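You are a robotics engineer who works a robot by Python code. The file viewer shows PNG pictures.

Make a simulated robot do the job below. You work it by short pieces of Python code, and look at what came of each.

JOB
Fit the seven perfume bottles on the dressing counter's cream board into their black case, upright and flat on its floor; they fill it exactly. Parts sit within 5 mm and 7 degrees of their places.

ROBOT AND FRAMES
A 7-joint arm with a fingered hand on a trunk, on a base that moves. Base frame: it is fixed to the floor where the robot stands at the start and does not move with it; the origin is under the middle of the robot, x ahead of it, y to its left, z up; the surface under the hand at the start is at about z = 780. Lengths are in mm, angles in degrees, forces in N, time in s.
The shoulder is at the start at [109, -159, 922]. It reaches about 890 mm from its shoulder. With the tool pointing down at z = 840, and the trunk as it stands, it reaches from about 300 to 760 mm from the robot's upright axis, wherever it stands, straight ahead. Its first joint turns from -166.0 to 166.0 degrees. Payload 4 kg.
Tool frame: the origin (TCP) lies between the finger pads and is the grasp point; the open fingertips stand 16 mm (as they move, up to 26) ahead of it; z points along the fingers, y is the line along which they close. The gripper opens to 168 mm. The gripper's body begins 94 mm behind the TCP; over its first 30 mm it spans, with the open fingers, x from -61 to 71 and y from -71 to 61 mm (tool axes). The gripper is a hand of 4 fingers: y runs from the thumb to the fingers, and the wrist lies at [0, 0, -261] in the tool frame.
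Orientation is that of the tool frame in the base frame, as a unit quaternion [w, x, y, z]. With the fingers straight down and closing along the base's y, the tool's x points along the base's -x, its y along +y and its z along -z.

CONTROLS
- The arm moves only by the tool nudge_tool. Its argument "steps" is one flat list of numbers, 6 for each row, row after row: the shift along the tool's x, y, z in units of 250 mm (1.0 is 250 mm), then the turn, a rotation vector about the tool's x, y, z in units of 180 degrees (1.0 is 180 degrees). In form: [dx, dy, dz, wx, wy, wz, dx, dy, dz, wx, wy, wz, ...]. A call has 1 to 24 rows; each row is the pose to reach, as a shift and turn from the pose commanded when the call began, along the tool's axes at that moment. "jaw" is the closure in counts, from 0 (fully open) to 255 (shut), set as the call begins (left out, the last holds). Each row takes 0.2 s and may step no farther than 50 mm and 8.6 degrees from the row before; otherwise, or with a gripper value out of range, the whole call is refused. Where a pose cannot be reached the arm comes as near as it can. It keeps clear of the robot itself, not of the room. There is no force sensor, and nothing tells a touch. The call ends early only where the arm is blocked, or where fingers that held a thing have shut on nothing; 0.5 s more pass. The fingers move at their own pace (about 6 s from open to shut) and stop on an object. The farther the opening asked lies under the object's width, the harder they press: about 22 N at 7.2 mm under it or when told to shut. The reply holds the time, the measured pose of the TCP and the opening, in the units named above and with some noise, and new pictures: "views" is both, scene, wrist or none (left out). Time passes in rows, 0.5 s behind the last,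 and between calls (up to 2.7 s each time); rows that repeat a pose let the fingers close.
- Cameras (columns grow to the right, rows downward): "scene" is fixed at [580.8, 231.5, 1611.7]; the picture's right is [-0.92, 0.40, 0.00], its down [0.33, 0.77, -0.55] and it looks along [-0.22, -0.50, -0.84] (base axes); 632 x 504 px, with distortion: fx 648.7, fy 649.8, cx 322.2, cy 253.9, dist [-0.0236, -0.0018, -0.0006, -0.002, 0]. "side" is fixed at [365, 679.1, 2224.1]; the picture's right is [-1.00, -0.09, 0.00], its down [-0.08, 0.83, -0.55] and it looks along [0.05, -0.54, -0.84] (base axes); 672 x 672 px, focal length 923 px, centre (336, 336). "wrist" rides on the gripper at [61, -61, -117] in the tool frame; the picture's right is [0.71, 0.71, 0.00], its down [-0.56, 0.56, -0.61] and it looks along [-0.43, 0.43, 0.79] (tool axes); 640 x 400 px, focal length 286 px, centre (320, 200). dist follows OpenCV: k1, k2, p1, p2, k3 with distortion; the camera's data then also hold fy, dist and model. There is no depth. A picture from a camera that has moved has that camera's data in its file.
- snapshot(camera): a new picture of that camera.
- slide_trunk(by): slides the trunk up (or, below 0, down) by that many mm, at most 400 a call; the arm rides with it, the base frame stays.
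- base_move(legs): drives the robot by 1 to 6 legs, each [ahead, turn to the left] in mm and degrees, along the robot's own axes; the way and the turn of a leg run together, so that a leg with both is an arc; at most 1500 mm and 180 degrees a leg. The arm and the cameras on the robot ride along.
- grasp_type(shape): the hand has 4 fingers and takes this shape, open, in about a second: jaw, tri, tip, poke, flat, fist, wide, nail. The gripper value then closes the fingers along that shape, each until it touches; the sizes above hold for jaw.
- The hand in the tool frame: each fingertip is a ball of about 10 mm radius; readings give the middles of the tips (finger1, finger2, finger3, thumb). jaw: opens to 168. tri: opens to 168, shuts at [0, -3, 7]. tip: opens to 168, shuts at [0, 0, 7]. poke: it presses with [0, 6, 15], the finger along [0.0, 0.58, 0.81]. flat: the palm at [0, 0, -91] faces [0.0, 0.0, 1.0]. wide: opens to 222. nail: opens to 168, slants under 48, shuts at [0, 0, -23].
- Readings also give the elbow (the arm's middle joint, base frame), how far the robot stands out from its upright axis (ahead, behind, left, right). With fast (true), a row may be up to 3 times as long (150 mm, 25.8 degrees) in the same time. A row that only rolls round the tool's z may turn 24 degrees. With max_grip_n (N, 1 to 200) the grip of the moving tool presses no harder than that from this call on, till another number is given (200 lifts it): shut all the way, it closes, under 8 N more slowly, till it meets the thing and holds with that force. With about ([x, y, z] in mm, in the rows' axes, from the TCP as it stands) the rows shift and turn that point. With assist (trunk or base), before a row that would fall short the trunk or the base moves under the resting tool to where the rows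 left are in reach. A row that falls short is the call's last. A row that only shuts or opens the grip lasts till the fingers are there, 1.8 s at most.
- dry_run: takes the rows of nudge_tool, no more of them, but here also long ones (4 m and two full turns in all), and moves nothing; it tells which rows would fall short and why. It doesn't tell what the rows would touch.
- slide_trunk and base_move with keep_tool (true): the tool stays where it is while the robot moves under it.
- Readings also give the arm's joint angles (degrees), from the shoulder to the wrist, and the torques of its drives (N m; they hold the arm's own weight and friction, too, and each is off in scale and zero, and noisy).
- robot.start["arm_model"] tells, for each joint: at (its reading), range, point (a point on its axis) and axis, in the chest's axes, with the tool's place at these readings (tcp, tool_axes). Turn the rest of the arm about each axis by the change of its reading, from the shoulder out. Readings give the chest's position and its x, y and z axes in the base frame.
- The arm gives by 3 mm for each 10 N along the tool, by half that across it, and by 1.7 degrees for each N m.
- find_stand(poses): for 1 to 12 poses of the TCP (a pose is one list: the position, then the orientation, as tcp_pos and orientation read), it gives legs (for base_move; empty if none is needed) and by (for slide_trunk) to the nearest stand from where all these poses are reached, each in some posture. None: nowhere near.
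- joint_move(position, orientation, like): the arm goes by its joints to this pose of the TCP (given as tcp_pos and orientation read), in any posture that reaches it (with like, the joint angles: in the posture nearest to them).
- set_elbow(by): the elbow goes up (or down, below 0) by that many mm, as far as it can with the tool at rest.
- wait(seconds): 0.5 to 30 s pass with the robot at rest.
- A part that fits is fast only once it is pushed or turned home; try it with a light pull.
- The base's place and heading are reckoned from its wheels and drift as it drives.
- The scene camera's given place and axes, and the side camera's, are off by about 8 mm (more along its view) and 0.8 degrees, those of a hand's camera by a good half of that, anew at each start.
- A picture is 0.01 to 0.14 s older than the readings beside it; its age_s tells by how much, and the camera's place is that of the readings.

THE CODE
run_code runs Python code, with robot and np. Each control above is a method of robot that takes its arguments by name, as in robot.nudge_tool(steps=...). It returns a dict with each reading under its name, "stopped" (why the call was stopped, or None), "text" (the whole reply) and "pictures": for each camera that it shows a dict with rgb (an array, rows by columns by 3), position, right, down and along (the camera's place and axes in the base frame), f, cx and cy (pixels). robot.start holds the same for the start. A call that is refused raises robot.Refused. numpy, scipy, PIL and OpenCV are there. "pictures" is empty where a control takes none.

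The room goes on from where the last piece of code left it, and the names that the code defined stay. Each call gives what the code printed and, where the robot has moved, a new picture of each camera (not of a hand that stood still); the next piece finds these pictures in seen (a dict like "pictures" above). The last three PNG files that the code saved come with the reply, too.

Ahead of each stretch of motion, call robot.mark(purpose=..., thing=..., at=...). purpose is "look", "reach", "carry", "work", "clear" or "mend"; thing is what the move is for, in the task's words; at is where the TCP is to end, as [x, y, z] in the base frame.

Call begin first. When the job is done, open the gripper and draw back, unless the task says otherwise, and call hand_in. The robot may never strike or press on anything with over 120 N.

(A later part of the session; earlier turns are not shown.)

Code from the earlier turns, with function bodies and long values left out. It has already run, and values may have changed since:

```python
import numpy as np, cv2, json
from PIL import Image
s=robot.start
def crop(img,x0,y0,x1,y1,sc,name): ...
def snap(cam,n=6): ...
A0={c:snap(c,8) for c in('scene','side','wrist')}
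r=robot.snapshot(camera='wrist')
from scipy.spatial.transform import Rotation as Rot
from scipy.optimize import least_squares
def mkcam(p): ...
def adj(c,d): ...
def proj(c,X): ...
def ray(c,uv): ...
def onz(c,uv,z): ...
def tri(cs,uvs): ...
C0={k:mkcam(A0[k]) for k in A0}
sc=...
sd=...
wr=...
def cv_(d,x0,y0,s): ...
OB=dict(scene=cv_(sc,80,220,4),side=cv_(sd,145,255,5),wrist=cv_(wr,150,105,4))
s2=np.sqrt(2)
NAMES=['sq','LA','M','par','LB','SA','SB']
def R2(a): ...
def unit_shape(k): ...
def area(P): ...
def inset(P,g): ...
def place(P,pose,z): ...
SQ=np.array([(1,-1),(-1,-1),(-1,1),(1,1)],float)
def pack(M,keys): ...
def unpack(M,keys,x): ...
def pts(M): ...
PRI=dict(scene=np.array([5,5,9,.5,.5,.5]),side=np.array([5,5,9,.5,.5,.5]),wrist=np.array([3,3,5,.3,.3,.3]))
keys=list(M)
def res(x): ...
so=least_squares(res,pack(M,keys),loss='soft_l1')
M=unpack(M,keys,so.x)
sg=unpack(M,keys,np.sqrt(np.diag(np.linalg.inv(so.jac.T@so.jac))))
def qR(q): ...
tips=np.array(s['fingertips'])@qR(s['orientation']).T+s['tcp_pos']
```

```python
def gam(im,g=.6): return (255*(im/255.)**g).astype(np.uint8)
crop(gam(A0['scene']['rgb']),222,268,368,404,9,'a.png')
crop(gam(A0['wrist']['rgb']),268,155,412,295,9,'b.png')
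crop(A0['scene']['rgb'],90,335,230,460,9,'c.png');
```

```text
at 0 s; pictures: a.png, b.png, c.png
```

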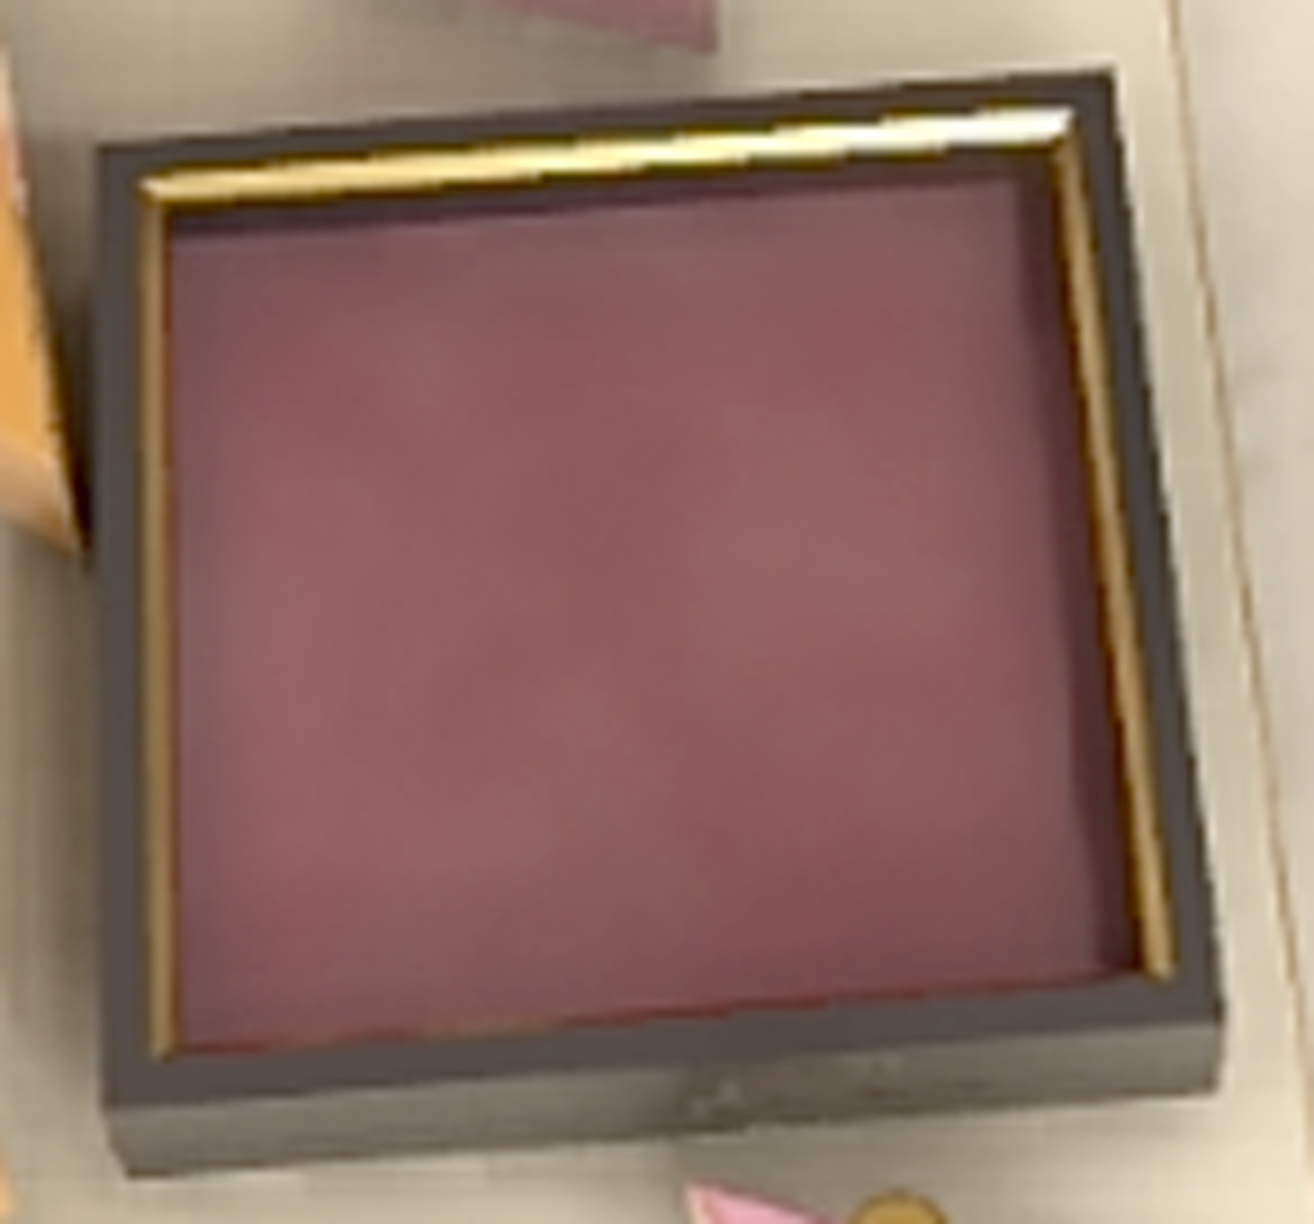

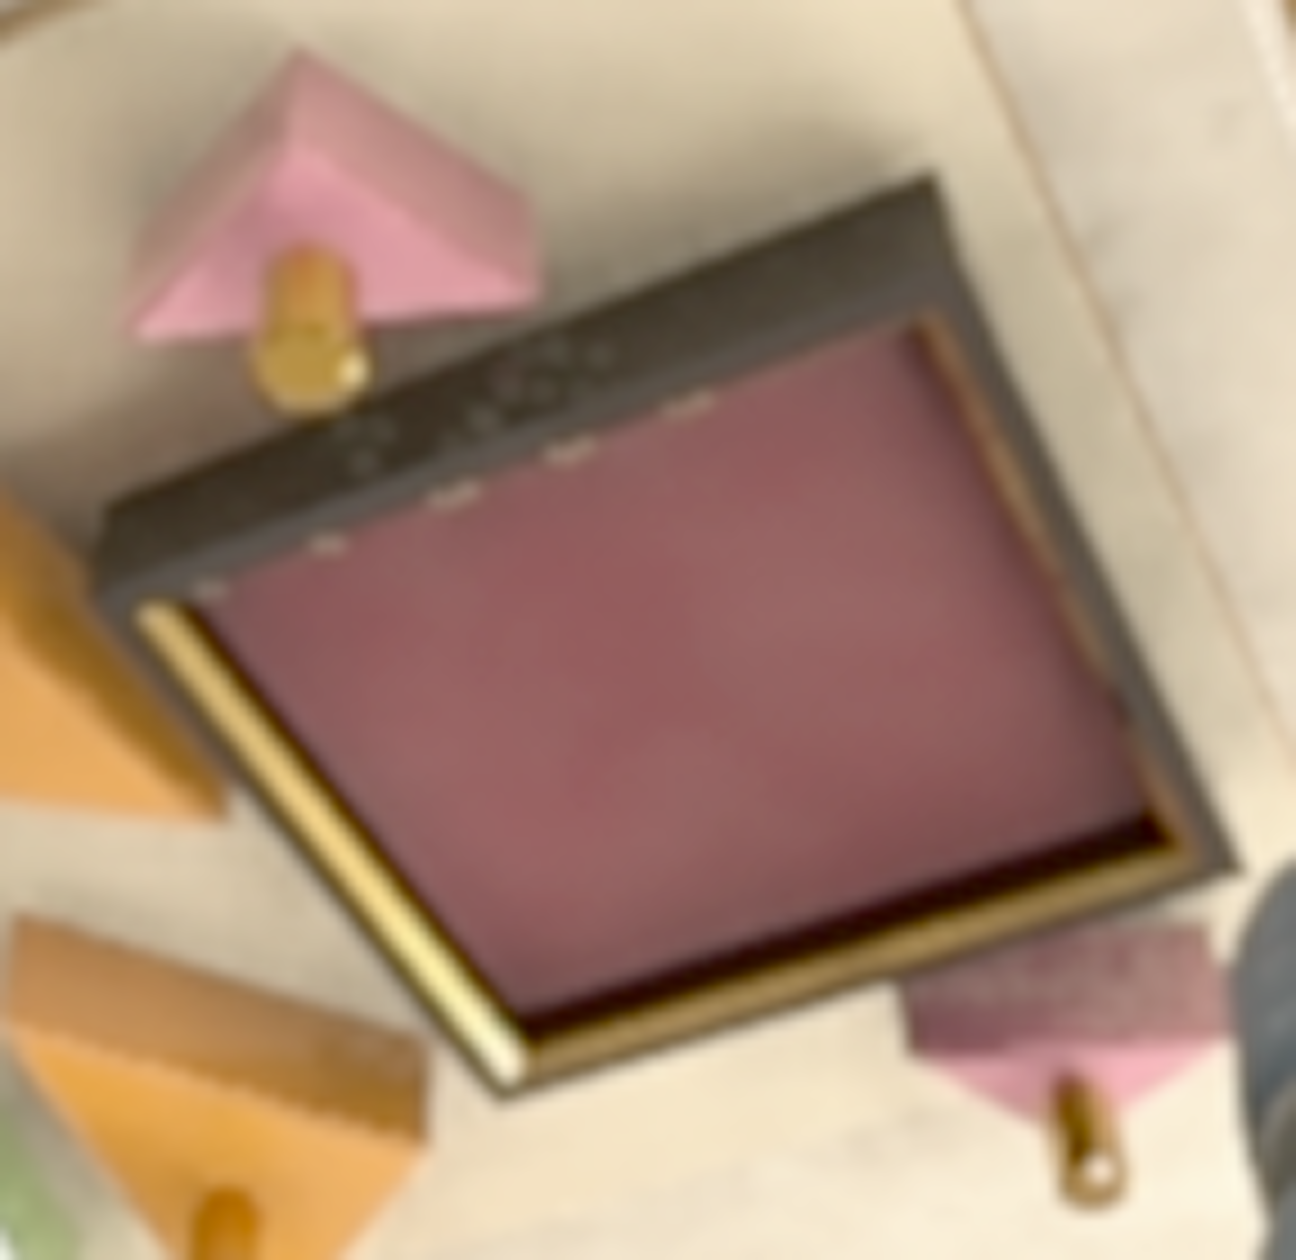

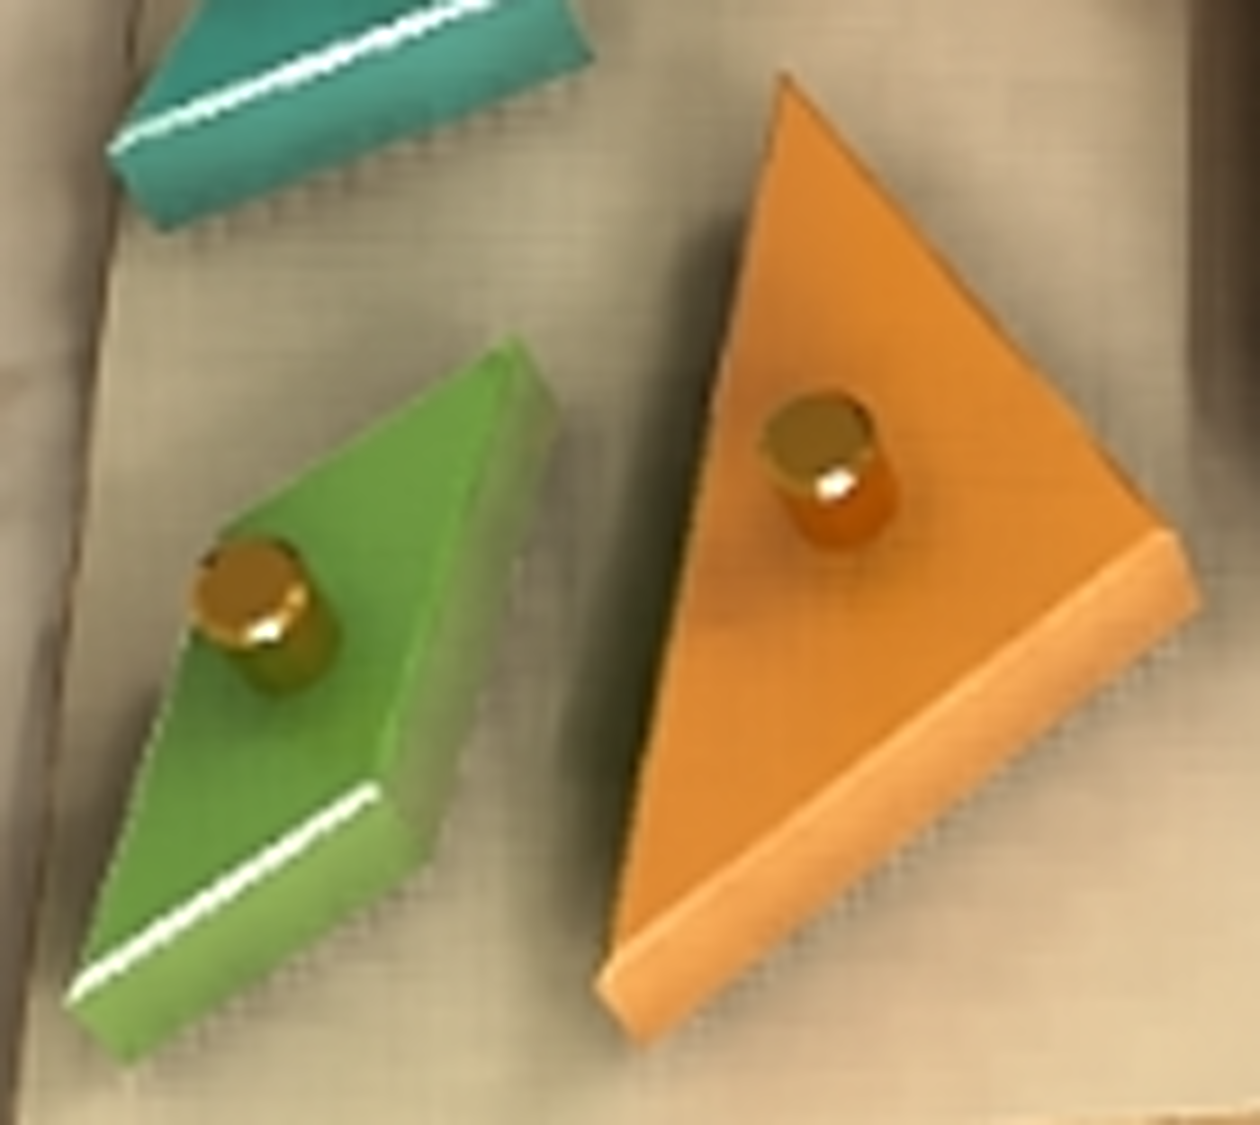

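```python
from scipy.spatial import ConvexHull
from scipy.ndimage import map_coordinates, gaussian_filter1d
M.update(h=np.array([30.]),hk=np.array([26.]),rk=np.array([9.]),bev=np.array([1.2]),zb=np.array([796.6]),hc=np.array([26.]),ci=np.array([70.]),cm=np.array([73.]),hm=np.array([6.]),hf=np.array([5.]))
for k in('zt','zk','zc'): M.pop(k,None)
ANG=np.linspace(0,2*np.pi,24,endpoint=False); CIR=np.c_[np.cos(ANG),np.sin(ANG)]
def pose_of(M,key):
    p=M[key]
    if len(p)==3:
        z=M['zb'][0]+(M['hf'][0] if '_in' in key else 0); return np.r_[p[:2],z+M['h'][0]],Rot.from_euler('z',p[2],degrees=True).as_matrix()
    return np.r_[p[:2],p[3]],Rot.from_rotvec(np.radians([p[4],p[5],0])).as_matrix()@Rot.from_euler('z',p[2],degrees=True).as_matrix()
def ring(P,z): return np.c_[P,np.full(len(P),z)]
def outline(M,k): return inset(unit_shape(k)*M['q'][0],M['g'][0])
def verts(M,name):
    kind,key=name
    if kind=='body':
        P=outline(M,key.split('_')[0]); b=M['bev'][0]; V=np.r_[ring(P,-M['h'][0]),ring(P,-b),ring(inset(P,b),0)]
    elif kind=='cap':
        r=M['rk'][0]; V=np.r_[ring(CIR*r,0),ring(CIR*r,M['hk'][0]-1),ring(CIR*(r-1),M['hk'][0])]
    elif kind=='case':
        z=M['zb'][0]; return np.r_[place(SQ*M['co'][0],M[key],z),place(SQ*M['co'][0],M[key],z+M['hc'][0])]
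    elif kind=='inner':
        z=M['zb'][0]; return np.r_[place(SQ*M['cm'][0],M[key],z+M['hc'][0]),place(SQ*M['ci'][0],M[key],z+M['hc'][0]-M['hm'][0]),place(SQ*M['ci'][0],M[key],z+M['hf'][0])]
    t,R=pose_of(M,key); return V@R.T+t
def walls(M,key):
    O=verts(M,('case',key)); I=verts(M,('inner',key)); W=[]
    for i in range(4):
        j=(i+1)%4; W.append(np.array([O[i],O[j],O[4+i],O[4+j],I[i],I[j],I[4+i],I[4+j],I[8+i],I[8+j]]))
    return W
def hit(eq,X,o,grow=0.):
    D=o-X; a=X@eq[:,:3].T+eq[:,3]-grow; b=D@eq[:,:3].T
    with np.errstate(all='ignore'): t=-a/b
    lo=np.where(b<0,t,-np.inf).max(1); hi=np.where(b>0,t,np.inf).min(1)
    return np.maximum(lo,0)<np.minimum(hi,1)
def vcam(M,v):
    c=adj(v['c'],M[v['cam']])
    return adj(c,M[v['own']]) if v.get('own') else c
def measure(M,v,rng=2.5,only=None):
    c=vcam(M,v); img=v['img']; H,W=img.shape[:2]; out=[]; ck=v.get('case','case')
    names=[(a,k) for k in v['keys'] for a in('body','cap')]
    V={n:verts(M,n) for n in names+[('case',ck),('inner',ck)]}
    EQ={n:ConvexHull(V[n]).equations for n in names}; WE=[ConvexHull(w).equations for w in walls(M,ck)]
    for n in V:
        if only and n[1] not in only: continue
        if ((V[n]-c['t'])@c['R'][:,2]).min()<20: continue
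        uv=proj(c,V[n])
        if n[0]=='inner':
            E=[]; cen=V[n][:4].mean(0)
            for i in range(4):
                j=(i+1)%4; mid=(V[n][i]+V[n][j])/2; inw=cen-mid; inw/=np.linalg.norm(inw); d=c['t']-mid; sl=d@inw/d[2]
                if sl>-.1 or sl<-.75: E.append((i,j))
                if sl>-.1: E.append((4+i,4+j))
                if sl>.3: E.append((8+i,8+j))
        else:
            hv=ConvexHull(uv).vertices; E=list(zip(hv,np.roll(hv,-1)))
        I=[];J=[];T=[]
        for i,j in E:
            L=np.linalg.norm(uv[i]-uv[j])
            if n[0]=='cap':
                if i<24 and j<24: continue
                ts=[.5] if L<4 else np.linspace(.2,.8,int(L/2))
            else:
                if L<6: continue
                ts=np.linspace(2.5/L,1-2.5/L,int(min(max((L-5)/1.5,1),60)))
            for t in ts: I.append(i);J.append(j);T.append(t)
        if not I: continue
        I=np.array(I);J=np.array(J);T=np.array(T)[:,None]; X=V[n][I]*(1-T)+V[n][J]*T
        p=proj(c,X); e=uv[J]-uv[I]; e/=np.linalg.norm(e,axis=1)[:,None]; N=np.c_[e[:,1],-e[:,0]]
        ok=(p[:,0]>6)&(p[:,0]<W-6)&(p[:,1]>6)&(p[:,1]<H-6)
        mmpp=np.median((X-c['t'])@c['R'][:,2])/c['f']
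        for m in EQ:
            if m!=n and not(n[0]=='cap' and m[1]==n[1]): ok&=~hit(EQ[m],X,c['t'],1.5*mmpp)
        if n[0]!='case':
            for w in WE: ok&=~hit(w,X,c['t'],-.2 if n[0]=='inner' else 1.0*mmpp)
        if v.get('mask') is not None: ok&=~v['mask'][np.clip(p[:,1].astype(int),0,H-1),np.clip(p[:,0].astype(int),0,W-1)]
        ss=np.arange(-rng-2,rng+2.01,.25); Q=p[:,None]+ss[None,:,None]*N[:,None]
        pr=np.mean([np.stack([map_coordinates(img[...,ch],[Q[...,1]-.5+o*e[:,1:2],Q[...,0]-.5+o*e[:,0:1]],order=1,mode='nearest') for ch in range(3)],-1) for o in(-.7,0,.7)],0)
        g=np.linalg.norm(gaussian_filter1d(pr,2.4,axis=1,order=1),axis=2)*4
        gw=g*(np.abs(ss)<=rng)*np.exp(-.5*(ss/(1.3*rng))**2); gw[:,1:-1]*=(g[:,1:-1]>=g[:,:-2])&(g[:,1:-1]>=g[:,2:])
        a=np.clip(gw.argmax(1),1,len(ss)-2); ii=np.arange(len(a)); g0,g1,g2=g[ii,a-1],g[ii,a],g[ii,a+1]
        off=ss[a]+.25*.5*(g0-g2)/np.minimum(g0-2*g1+g2,-1e-6); ok&=gw.max(1)>6
        if ok.any(): out.append(dict(n=n,I=I[ok],J=J[ok],T=T[ok],N=N[ok],m=(p+off[:,None]*N)[ok],w=np.clip(g1[ok]/25,.3,1)*(.6 if n[0]=='cap' else 1)))
    return out
def vres(M,v,obs,cache):
    c=vcam(M,v); r=[]
    for o in obs:
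        if o['n'] not in cache: cache[o['n']]=verts(M,o['n'])
        V=cache[o['n']]; X=V[o['I']]*(1-o['T'])+V[o['J']]*o['T']; r.append(np.sum((proj(c,X)-o['m'])*o['N'],1)*o['w'])
    return np.concatenate(r) if r else np.zeros(0)
def fit(M,views,keys,pri={},rngs=(3,2,1.5),extra=None,only=None,show=True):
    for rg in rngs:
        obs=[measure(M,v,rg*v.get('rs',1),only) for v in views]
        def f(x):
            m=unpack(M,keys,x); cache={}
            r=np.concatenate([vres(m,v,o,cache)/v.get('sig',.5) for v,o in zip(views,obs)])
            r=np.sign(r)*np.sqrt(.5*np.log1p(r*r/.5))
            r=[r]+[(m[k]-pri[k][0])/pri[k][1] for k in keys if k in pri]
            if extra: r.append(extra(m))
            return np.concatenate(r)
        x0=pack(M,keys); so=least_squares(lambda d:f(x0+d-1),np.ones(len(x0)),diff_step=1e-4,max_nfev=12); M=unpack(M,keys,x0+so.x-1)
    sg=unpack(M,keys,np.sqrt(np.diag(np.linalg.pinv(so.jac.T@so.jac))))
    for v,o in zip(views,obs): v['obs']=o
    if show:
        for k in keys: print(k,M[k],sg[k])
        print('mad px',[(v['cam'],len(vres(M,v,o,{})),round(float(np.median(np.abs(vres(M,v,o,{})))),2)) for v,o in zip(views,obs) if o])
    return M
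def draw(M,v,box,sc,name,g=1):
    x0,y0,x1,y1=box; im=cv2.resize(gam(np.clip(v['img'],0,255),g)[y0:y1,x0:x1],None,fx=sc,fy=sc,interpolation=cv2.INTER_CUBIC); c=vcam(M,v)
    tf=lambda p:tuple(np.round(((p-[x0,y0])*sc-.5)*16).astype(int).tolist())
    for o in v['obs']:
        uv=proj(c,verts(M,o['n']))
        for i,j in set(zip(o['I'],o['J'])): cv2.line(im,tf(uv[i]),tf(uv[j]),(0,255,255),1,cv2.LINE_AA,4)
        for m in o['m']: cv2.circle(im,tf(m),20,(255,0,0),-1,cv2.LINE_AA,4)
    Image.fromarray(im).save(name)
def mkview(p,cam,keys,**kw): return dict(cam=cam,c=mkcam(p),img=p.get('rgbf',p['rgb'].astype(np.float32)),keys=list(keys),**kw)
V0=[mkview(A0[c],c,NAMES) for c in('scene','side','wrist')]
mk=np.zeros((400,640),np.uint8); cv2.rectangle(mk,(180,245),(232,400),1,-1); cv2.rectangle(mk,(402,245),(460,400),1,-1); V0[2]['mask']=mk>0
PR={c:(np.zeros(6),PRI[c]) for c in PRI}; PR['bev']=(1.2,.5)
GEO=['q','g','h','hk','rk','bev','zb','hc','co','ci','cm','hm','hf']
M=fit(M,V0,NAMES+['case']+GEO+list(PRI),PR)
draw(M,V0[0],(80,220,390,480),4,'a.png');draw(M,V0[1],(145,255,415,485),5,'b.png');draw(M,V0[2],(150,105,430,335),4,'c.png')
```

```text
sq [ 627.76 -340.1  -170.82] [3.23 2.96 0.49]
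LA [ 549.12 -273.05 -100.86] [2.97 2.79 0.22]
M [ 664.76 -247.05   46.54] [3.27 2.91 0.28]
par [ 702.31 -135.36 -121.1 ] [3.34 2.95 0.28]
LB [ 624.42 -125.28   63.33] [3.08 2.85 0.21]
SA [ 433.32 -276.17  141.1 ] [2.76 2.7  0.48]
SB [475.   -27.99 -39.18] [2.72 2.82 0.36]
case [ 464.7  -152.99  -18.66] [2.73 2.68 0.19]
q [35.38] [0.25]
g [0.72] [0.12]
h [29.62] [0.54]
hk [26.59] [0.58]
rk [7.53] [0.11]
bev [1.3] [0.49]
zb [797.73] [4.01]
hc [26.14] [0.25]
co [80.93] [0.44]
ci [70.93] [0.39]
cm [73.78] [0.4]
hm [3.26] [0.21]
hf [11.2] [0.26]
scene [-1.46 -1.16 -3.51  0.29 -0.29  0.11] [2.78 3.17 4.29 0.1  0.12 0.17]
side [ 1.34 -5.01 -3.22 -0.05  0.1  -0.26] [3.58 3.34 7.63 0.09 0.12 0.17]
wrist [ 1.47  0.02  6.01 -0.43 -0.15  0.23] [2.64 2.92 3.36 0.08 0.13 0.15]
mad px [('scene', 1473, 0.11), ('side', 1063, 0.08), ('wrist', 972, 0.16)]
at 0 s; pictures: a.png, b.png, c.png
```

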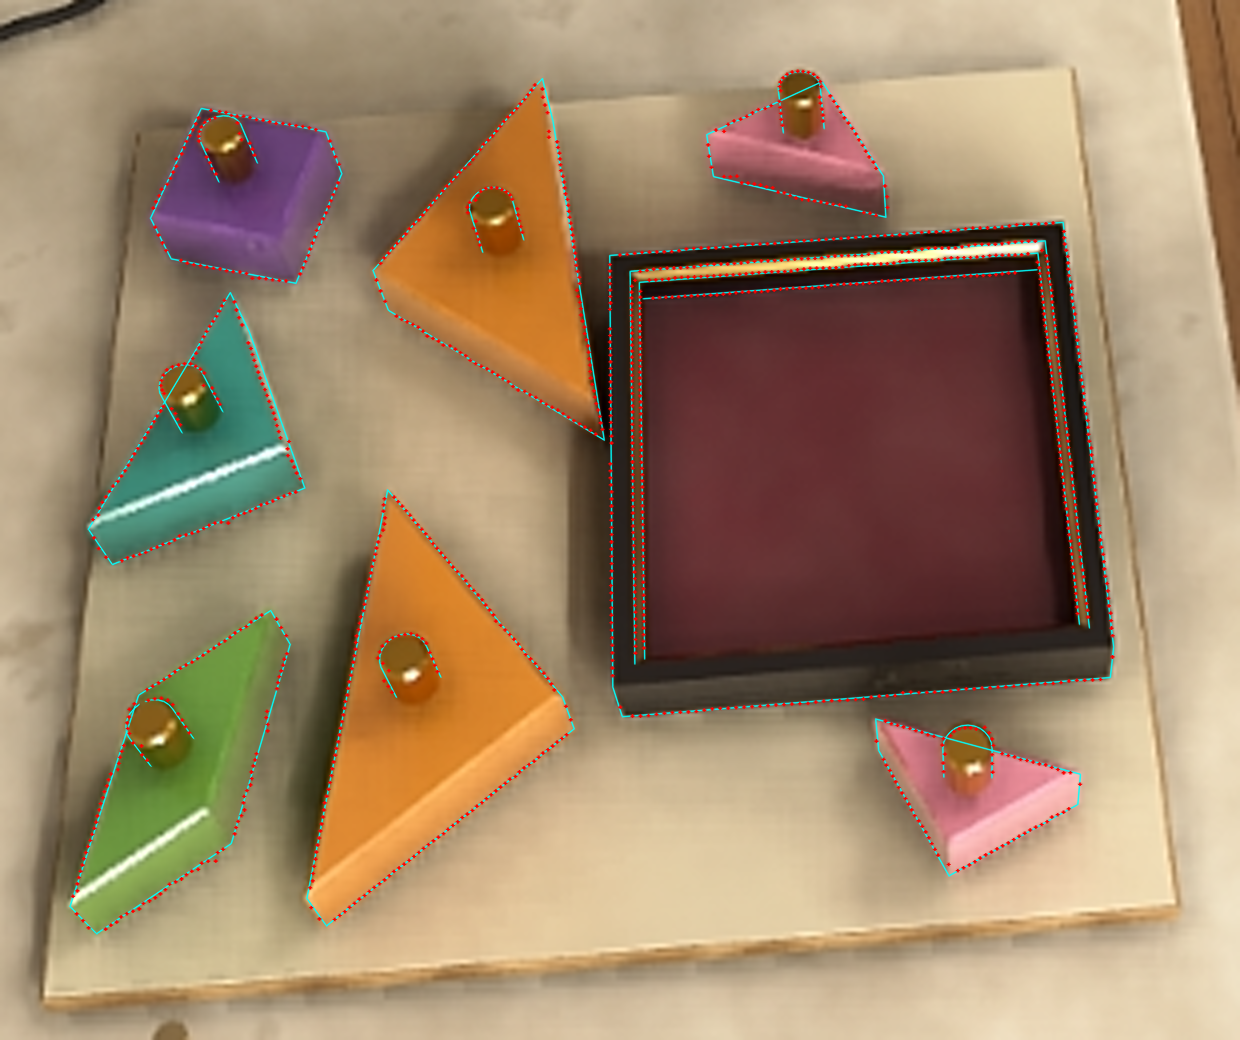

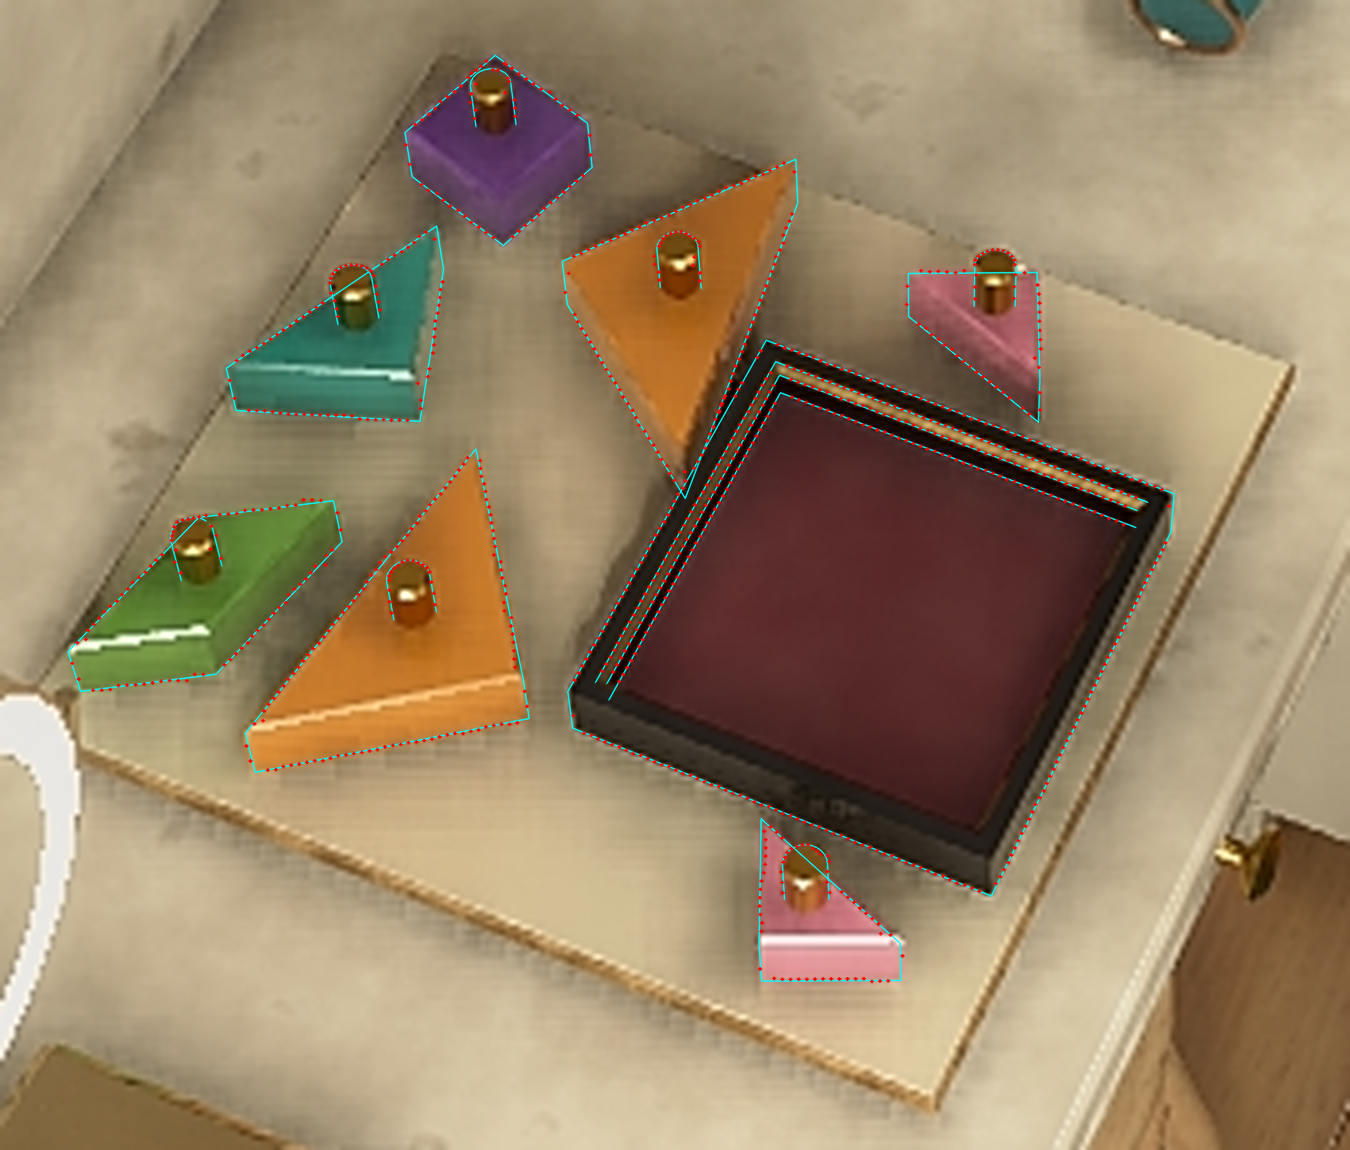

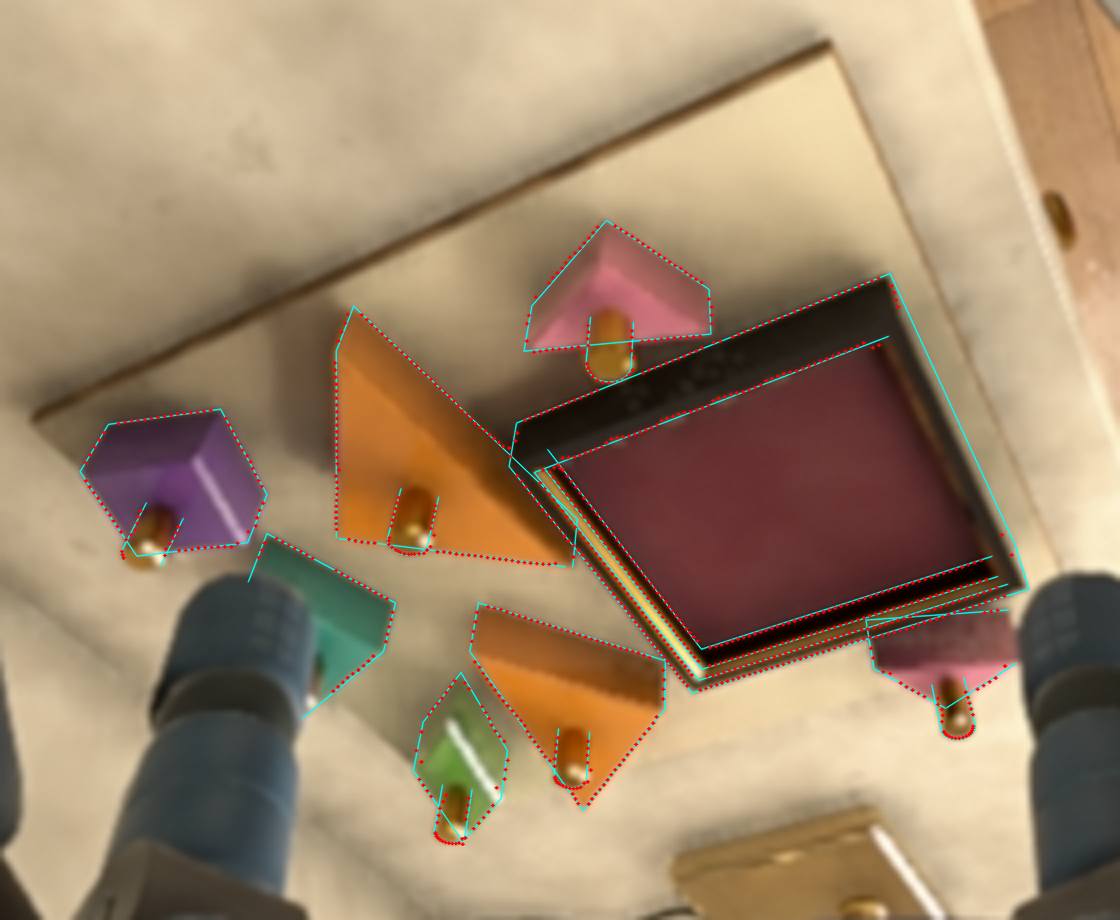

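```python
import itertools
wrap=lambda a,p=360:(a+p/2)%p-p/2
# mirrored classic layout, (centroid in quarters, angle)
LAY=dict(L1=((0,4/3),180),L2=((4/3,0),90),M=((-4/3,-4/3),135),S1=((-5/3,1),-90),sq=((-1,0),0),S2=((0,-2/3),0),par=((.5,-1.5),0))
im=np.zeros((400,400),int)
for k,(c,a) in LAY.items():
    P=unit_shape(k)@R2(a).T+c; print(k,P.round(2).tolist())
SYM=dict(sq=90,par=180)
opts=[]
for r in range(4):
  for Ls in(('LA','LB'),('LB','LA')):
    for Ss in(('SA','SB'),('SB','SA')):
        asg=dict(L1=Ls[0],L2=Ls[1],S1=Ss[0],S2=Ss[1],M='M',sq='sq',par='par')
        d={asg[k]:round(float(wrap(M['case'][2]+90*r+LAY[k][1]-M[asg[k]][2],SYM.get(k,360)))) for k in LAY}
        opts.append((sum(abs(v) for v in d.values()),r,Ls,Ss,d))
for o in sorted(opts,key=lambda o:o[0])[:8]: print(o)
RD=np.diag([-1.,1,-1])
def Ryaw(a): return Rot.from_euler('z',a,degrees=True).as_matrix()@RD
CMD=[np.array(s['tcp_pos']),qR(s['orientation'])]
def rel(p,R): return list(CMD[1].T@(np.array(p)-CMD[0])/250)+list(Rot.from_matrix(CMD[1].T@R).as_rotvec()/np.pi)
for k in NAMES+['case']:
    for a in(-60,30,120):
        r=robot.dry_run(steps=rel(np.r_[M[k][:2],920],Ryaw(a))+rel(np.r_[M[k][:2],845],Ryaw(a))); print(k,a,r['text'][:250])
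```

```text
L1 [[-0.0, -0.0], [-2.0, 2.0], [2.0, 2.0]]
L2 [[-0.0, 0.0], [2.0, 2.0], [2.0, -2.0]]
M [[-2.0, -2.0], [-2.0, 0.0], [0.0, -2.0]]
S1 [[-1.0, 1.0], [-2.0, 0.0], [-2.0, 2.0]]
sq [[-1.0, 1.0], [0.0, 0.0], [-1.0, -1.0], [-2.0, 0.0]]
S2 [[0.0, 0.0], [1.0, -1.0], [-1.0, -1.0]]
par [[2.0, -2.0], [0.0, -2.0], [-1.0, -1.0], [1.0, -1.0]]
(239, 3, ('LB', 'LA'), ('SA', 'SB'), {'LB': 8, 'LA': 82, 'M': -20, 'SA': 20, 'sq': -28, 'SB': -69, 'par': 12})
(397, 1, ('LA', 'LB'), ('SB', 'SA'), {'LA': -8, 'LB': 98, 'M': 160, 'SB': 21, 'sq': -28, 'SA': -70, 'par': 12})
(403, 3, ('LA', 'LB'), ('SA', 'SB'), {'LA': 172, 'LB': -82, 'M': -20, 'SA': 20, 'sq': -28, 'SB': -69, 'par': 12})
(413, 0, ('LA', 'LB'), ('SA', 'SB'), {'LA': -98, 'LB': 8, 'M': 70, 'SA': 110, 'sq': -28, 'SB': 21, 'par': -78})
(419, 3, ('LB', 'LA'), ('SB', 'SA'), {'LB': 8, 'LA': 82, 'M': -20, 'SB': -159, 'sq': -28, 'SA': 110, 'par': 12})
(437, 2, ('LB', 'LA'), ('SB', 'SA'), {'LB': -82, 'LA': -8, 'M': -110, 'SB': 111, 'sq': -28, 'SA': 20, 'par': -78})
(511, 0, ('LA', 'LB'), ('SB', 'SA'), {'LA': -98, 'LB': 8, 'M': 70, 'SB': -69, 'sq': -28, 'SA': -160, 'par': -78})
(535, 2, ('LB', 'LA'), ('SA', 'SB'), {'LB': -82, 'LA': -8, 'M': -110, 'SA': -70, 'sq': -28, 'SB': -159, 'par': -78})
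sq -60 every row is in reach
fingertips at the last pose, as now bent (base frame): [[581.0, -260.0, 836.0], [708.0, -294.0, 836.0], [673.0, -421.0, 837.0], [546.0, -387.0, 836.0]]
sq 30 every row is in reach
fingertips at the last pose, as now bent (base frame): [[546.0, -387.0, 836.0], [581.0, -260.0, 836.0], [708.0, -294.0, 836.0], [673.0, -421.0, 837.0]]
sq 120 would fall short: row 1, 2 (row 1: joint 7 at its end (1 is at the shoulder); short by 39.0 mm and 14.0 degrees; another posture of the arm reaches the last pose; with assist the robot looks for a place from which the rows are in reach)
fingertips at
LA -60 every row is in reach
fingertips at the last pose, as now bent (base frame): [[502.0, -193.0, 836.0], [629.0, -227.0, 836.0], [595.0, -354.0, 836.0], [468.0, -320.0, 836.0]]
LA 30 every row is in reach
fingertips at the last pose, as now bent (base frame): [[468.0, -320.0, 836.0], [502.0, -193.0, 836.0], [629.0, -227.0, 836.0], [595.0, -354.0, 836.0]]
LA 120 every row is in reach
fingertips at the last pose, as now bent (base frame): [[595.0, -354.0, 836.0], [468.0, -320.0, 836.0], [502.0, -193.0, 836.0], [629.0, -227.0, 836.0]]
M -60 every row is in reach
fingertips at the last pose, as now bent (base frame): [[618.0, -167.0, 836.0], [745.0, -201.0, 836.0], [711.0, -328.0, 837.0], [584.0, -294.0, 836.0]]
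M 30 every row is in reach
fingertips at the last pose, as now bent (base frame): [[584.0, -294.0, 836.0], [618.0, -167.0, 836.0], [745.0, -201.0, 836.0], [711.0, -328.0, 837.0]]
M 120 would fall short: row 1 (row 1: joint 7 at its end (1 is at the shoulder); short by 18.0 mm and 6.0 degrees; another posture of the arm reaches the last pose; with assist the robot looks for a place from which the rows are in reach)
fingertips at the
par -60 every row is in reach
fingertips at the last pose, as now bent (base frame): [[656.0, -55.0, 836.0], [783.0, -90.0, 836.0], [748.0, -217.0, 836.0], [621.0, -182.0, 836.0]]
par 30 every row is in reach
fingertips at the last pose, as now bent (base frame): [[621.0, -182.0, 836.0], [656.0, -55.0, 836.0], [783.0, -90.0, 836.0], [748.0, -217.0, 836.0]]
par 120 would fall short: row 1 (row 1: joint 7 at its end (1 is at the shoulder); short by 8.0 mm and 2.0 degrees; another posture of the arm reaches the last pose; with assist the robot looks for a place from which the rows are in reach)
fingertips at the 
LB -60 every row is in reach
fingertips at the last pose, as now bent (base frame): [[578.0, -45.0, 836.0], [705.0, -79.0, 836.0], [670.0, -206.0, 836.0], [543.0, -172.0, 836.0]]
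LB 30 every row is in reach
fingertips at the last pose, as now bent (base frame): [[543.0, -172.0, 836.0], [578.0, -45.0, 836.0], [705.0, -79.0, 836.0], [670.0, -206.0, 836.0]]
LB 120 every row is in reach
fingertips at the last pose, as now bent (base frame): [[670.0, -206.0, 836.0], [543.0, -172.0, 836.0], [578.0, -45.0, 836.0], [705.0, -79.0, 836.0]]
SA -60 every row is in reach
fingertips at the last pose, as now bent (base frame): [[386.0, -196.0, 836.0], [513.0, -230.0, 836.0], [479.0, -357.0, 836.0], [352.0, -323.0, 836.0]]
SA 30 every row is in reach
fingertips at the last pose, as now bent (base frame): [[352.0, -323.0, 836.0], [386.0, -196.0, 836.0], [513.0, -230.0, 836.0], [479.0, -357.0, 836.0]]
SA 120 every row is in reach
fingertips at the last pose, as now bent (base frame): [[479.0, -357.0, 836.0], [352.0, -323.0, 836.0], [386.0, -196.0, 836.0], [513.0, -230.0, 836.0]]
SB -60 every row is in reach
fingertips at the last pose, as now bent (base frame): [[429.0, 52.0, 835.0], [555.0, 18.0, 836.0], [521.0, -109.0, 836.0], [394.0, -75.0, 836.0]]
SB 30 every row is in reach
fingertips at the last pose, as now bent (base frame): [[394.0, -75.0, 836.0], [429.0, 52.0, 835.0], [555.0, 18.0, 836.0], [521.0, -109.0, 836.0]]
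SB 120 every row is in reach
fingertips at the last pose, as now bent (base frame): [[521.0, -109.0, 836.0], [394.0, -75.0, 836.0], [429.0, 52.0, 835.0], [555.0, 18.0, 836.0]]
case -60 every row is in reach
fingertips at the last pose, as now bent (base frame): [[418.0, -73.0, 836.0], [545.0, -107.0, 836.0], [511.0, -234.0, 836.0], [384.0, -200.0, 836.0]]
case 30 every row is in reach
fingertips at the last pose, as now bent (base frame): [[384.0, -200.0, 836.0], [418.0, -73.0, 836.0], [545.0, -107.0, 836.0], [511.0, -234.0, 836.0]]
case 120 every row is in reach
fingertips at the last pose, as now bent (base frame): [[511.0, -234.0, 836.0], [384.0, -200.0, 836.0], [418.0, -73.0, 836.0], [545.0, -107.0, 836.0]]
at 0 s; pictures: scene, wrist, side
```

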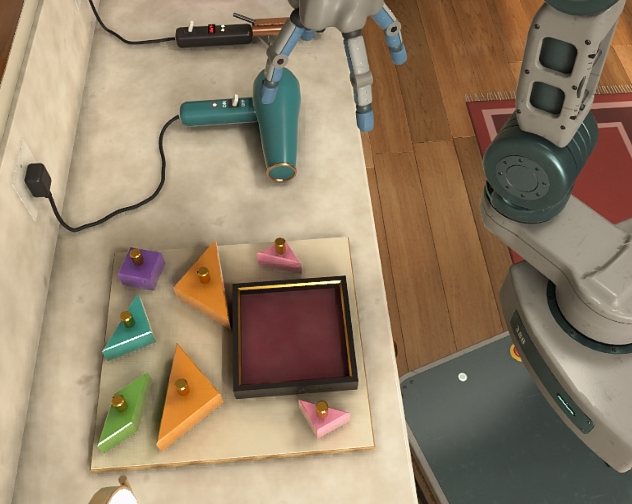

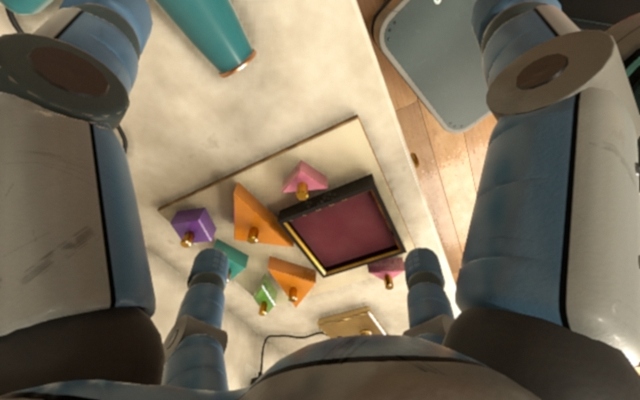

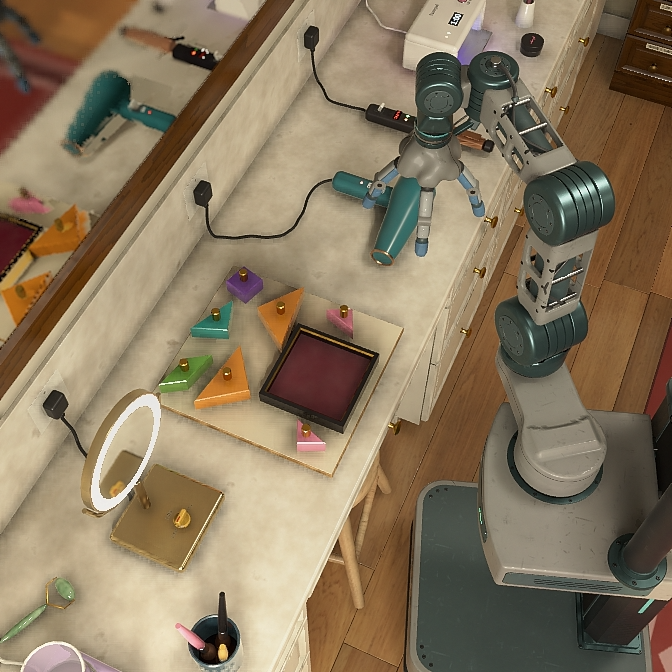

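```python
SLOT=dict(LB='L1',LA='L2',SA='S1',SB='S2',M='M',sq='sq',par='par')
CMD=[np.array(s['tcp_pos']),Ryaw(0)]
LOG=[]
def yaw_of(R): A=R@RD.T; return np.degrees(np.arctan2(A[1,0]-A[0,1],A[0,0]+A[1,1]))
def jawc(w): return int(round(255*(1-w/168)))
def send(poses,**kw):
    global last
    st=[]
    for p,R in poses: st+=rel(p,R)
    r=robot.nudge_tool(steps=[float(x) for x in st],**kw); last=r
    CMD[0],CMD[1]=np.array(poses[-1][0],float),poses[-1][1]; LOG.append((CMD[0].copy(),CMD[1].copy(),r))
    print('rows',len(poses),'stopped',r['stopped'],'| cmd',CMD[0],round(yaw_of(CMD[1]),2),'err',np.array(r['tcp_pos'])-CMD[0],np.degrees(Rot.from_matrix(qR(r['orientation'])@CMD[1].T).as_rotvec()))
    print('  w',r['gripper_width'],r['fingertips'],'\n  q',r['joint angles'],'tau',r['joint torques'],'t',r['time_s'])
    return r
def path(way,Rend=None,v=40,w=7.5,acc=12,turn=(0,1),blend=20):
    # rounded polyline, eased; the turn runs between two fractions of the way
    Rend=CMD[1] if Rend is None else Rend
    P=[CMD[0]]+[np.array(p,float) for p in way]; D=[P[0]]
    for a,b,c in zip(P,P[1:],P[2:]):
        la,lc=np.linalg.norm(b-a),np.linalg.norm(c-b); d=min(blend,la*.5,lc*.5); u=b+(a-b)/la*d; x=b+(c-b)/lc*d
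        D+=[(1-t)**2*u+2*t*(1-t)*b+t*t*x for t in np.linspace(0,1,12)]
    D=np.array(D+[P[-1]]); S=np.r_[0,np.cumsum(np.linalg.norm(np.diff(D,axis=0),axis=1))]; L=max(S[-1],1e-6)
    u=np.linspace(0,1,600); X=np.stack([np.interp(u*L,S,D[:,i]) for i in range(3)],1)
    f=np.clip((u-turn[0])/(turn[1]-turn[0]),0,1); rv=Rot.from_matrix(Rend@CMD[1].T).as_rotvec(); ang=np.degrees(np.linalg.norm(rv))
    e=np.r_[0,np.cumsum(np.maximum(np.diff(u)*L,np.diff(f)*ang*v/w))]; em=(e[1:]+e[:-1])/2
    sp=np.minimum(v,np.sqrt(2*acc*np.minimum(em,e[-1]-em))); T=np.r_[0,np.cumsum(np.diff(e)/sp)]; n=max(1,int(np.ceil(T[-1])))
    out=[]
    for t in np.linspace(0,T[-1],n+1)[1:]:
        out.append((np.array([np.interp(t,T,X[:,i]) for i in range(3)]),Rot.from_rotvec(rv*np.interp(t,T,f)).as_matrix()@CMD[1]))
    return out
g=M['LA'][:2]
robot.mark(purpose='reach',thing='large orange perfume bottle',at=[float(g[0]),float(g[1]),850.])
pp=path([np.r_[g,950],np.r_[g,895]],Ryaw(-65),v=24,acc=6,turn=(0,.85),blend=27)
print(len(pp))
send(pp,jaw=jawc(36));
```

```text
18
rows 18 stopped None | cmd [ 549.12 -273.05  895.  ] -65.0 err [ 0.28  1.85 -2.9 ] [ 0.13 -0.22 -0.09]
  w 35.9 [[26.6, -0.6, 7.5], [0.6, 26.8, 7.2], [-26.8, 0.1, 6.9], [-0.5, -27.0, 6.7]] 
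  q [95.0, -78.8, 56.4, 32.5, -42.6, 90.6, 1.3] tau [-0.41, 0.11, -18.56, -4.86, -0.02, -0.01, 0.0] t 4.7
at 5 s; pictures: scene, wrist, side
```

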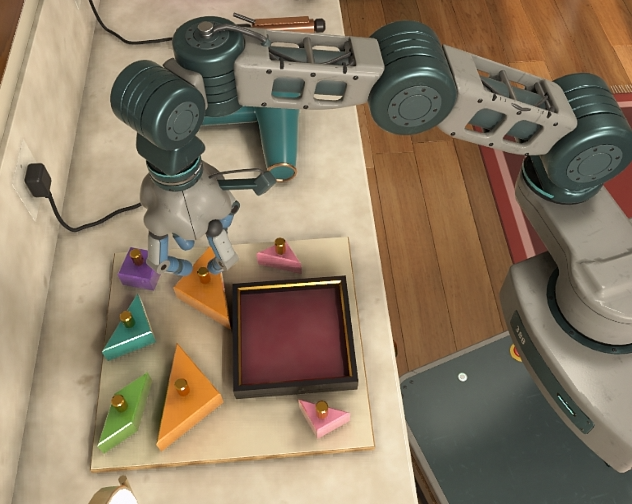

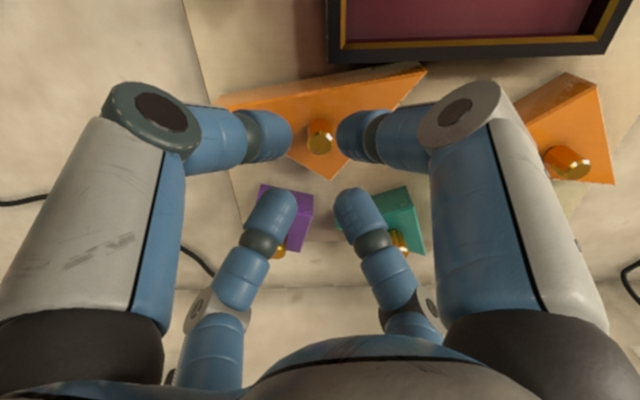

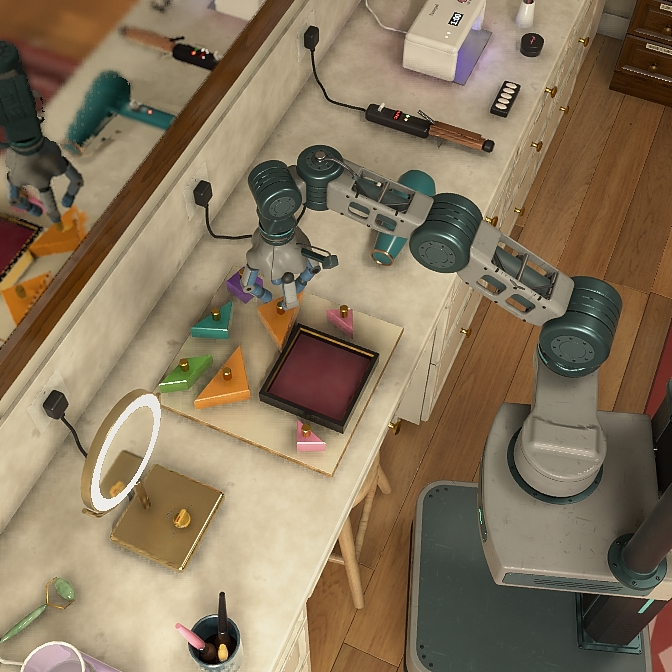

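```python
def snaps(n=3): return {c:snap(c,n) for c in('scene','side','wrist')}
A1=snaps(); r1=last
print(A1['wrist']['position'],A1['wrist']['spread'],seen['wrist']['position'],last['tcp_pos'],last['orientation'],last['chest position'],last['chest axes'],last['robot x, y, heading'])
# nominal wrist mount in the tool frame
Rt=qR(s['orientation']); print(Rt.T@(C0['wrist']['t']-s['tcp_pos']),(Rt.T@C0['wrist']['R']).round(4).tolist())
c1=mkcam(A1['wrist']);Rt=qR(last['orientation']); print(Rt.T@(c1['t']-last['tcp_pos']),(Rt.T@c1['R']).round(4).tolist())
crop(A1['scene']['rgb'],120,150,280,330,6,'a.png')
crop(A1['side']['rgb'],215,215,345,355,8,'b.png');
crop(A1['wrist']['rgb'],180,50,460,290,5,'c.png');
```

```text
[ 467.8 -240.7 1012. ] [0. 0. 0.] [ 467.8 -240.7 1012. ] [549.4, -271.2, 892.1] [0.001, 0.538, 0.843, 0.002] [3.5, -12.5, 1003.3] [[1.0, 0.0002, -0.0039], [-0.0001, 0.9999, 0.0128], [0.0039, -0.0128, 0.9999]] [1.4, -0.1, -0.3]
[  61.62  -60.54 -117.32] [[0.7054, -0.5593, -0.4355], [0.7088, 0.5564, 0.4336], [-0.0002, -0.6145, 0.7889]]
[  62.09  -60.63 -120.14] [[0.7083, -0.5563, -0.4346], [0.7059, 0.5583, 0.4358], [0.0002, -0.6155, 0.7882]]
at 5 s; pictures: a.png, b.png, c.png
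```

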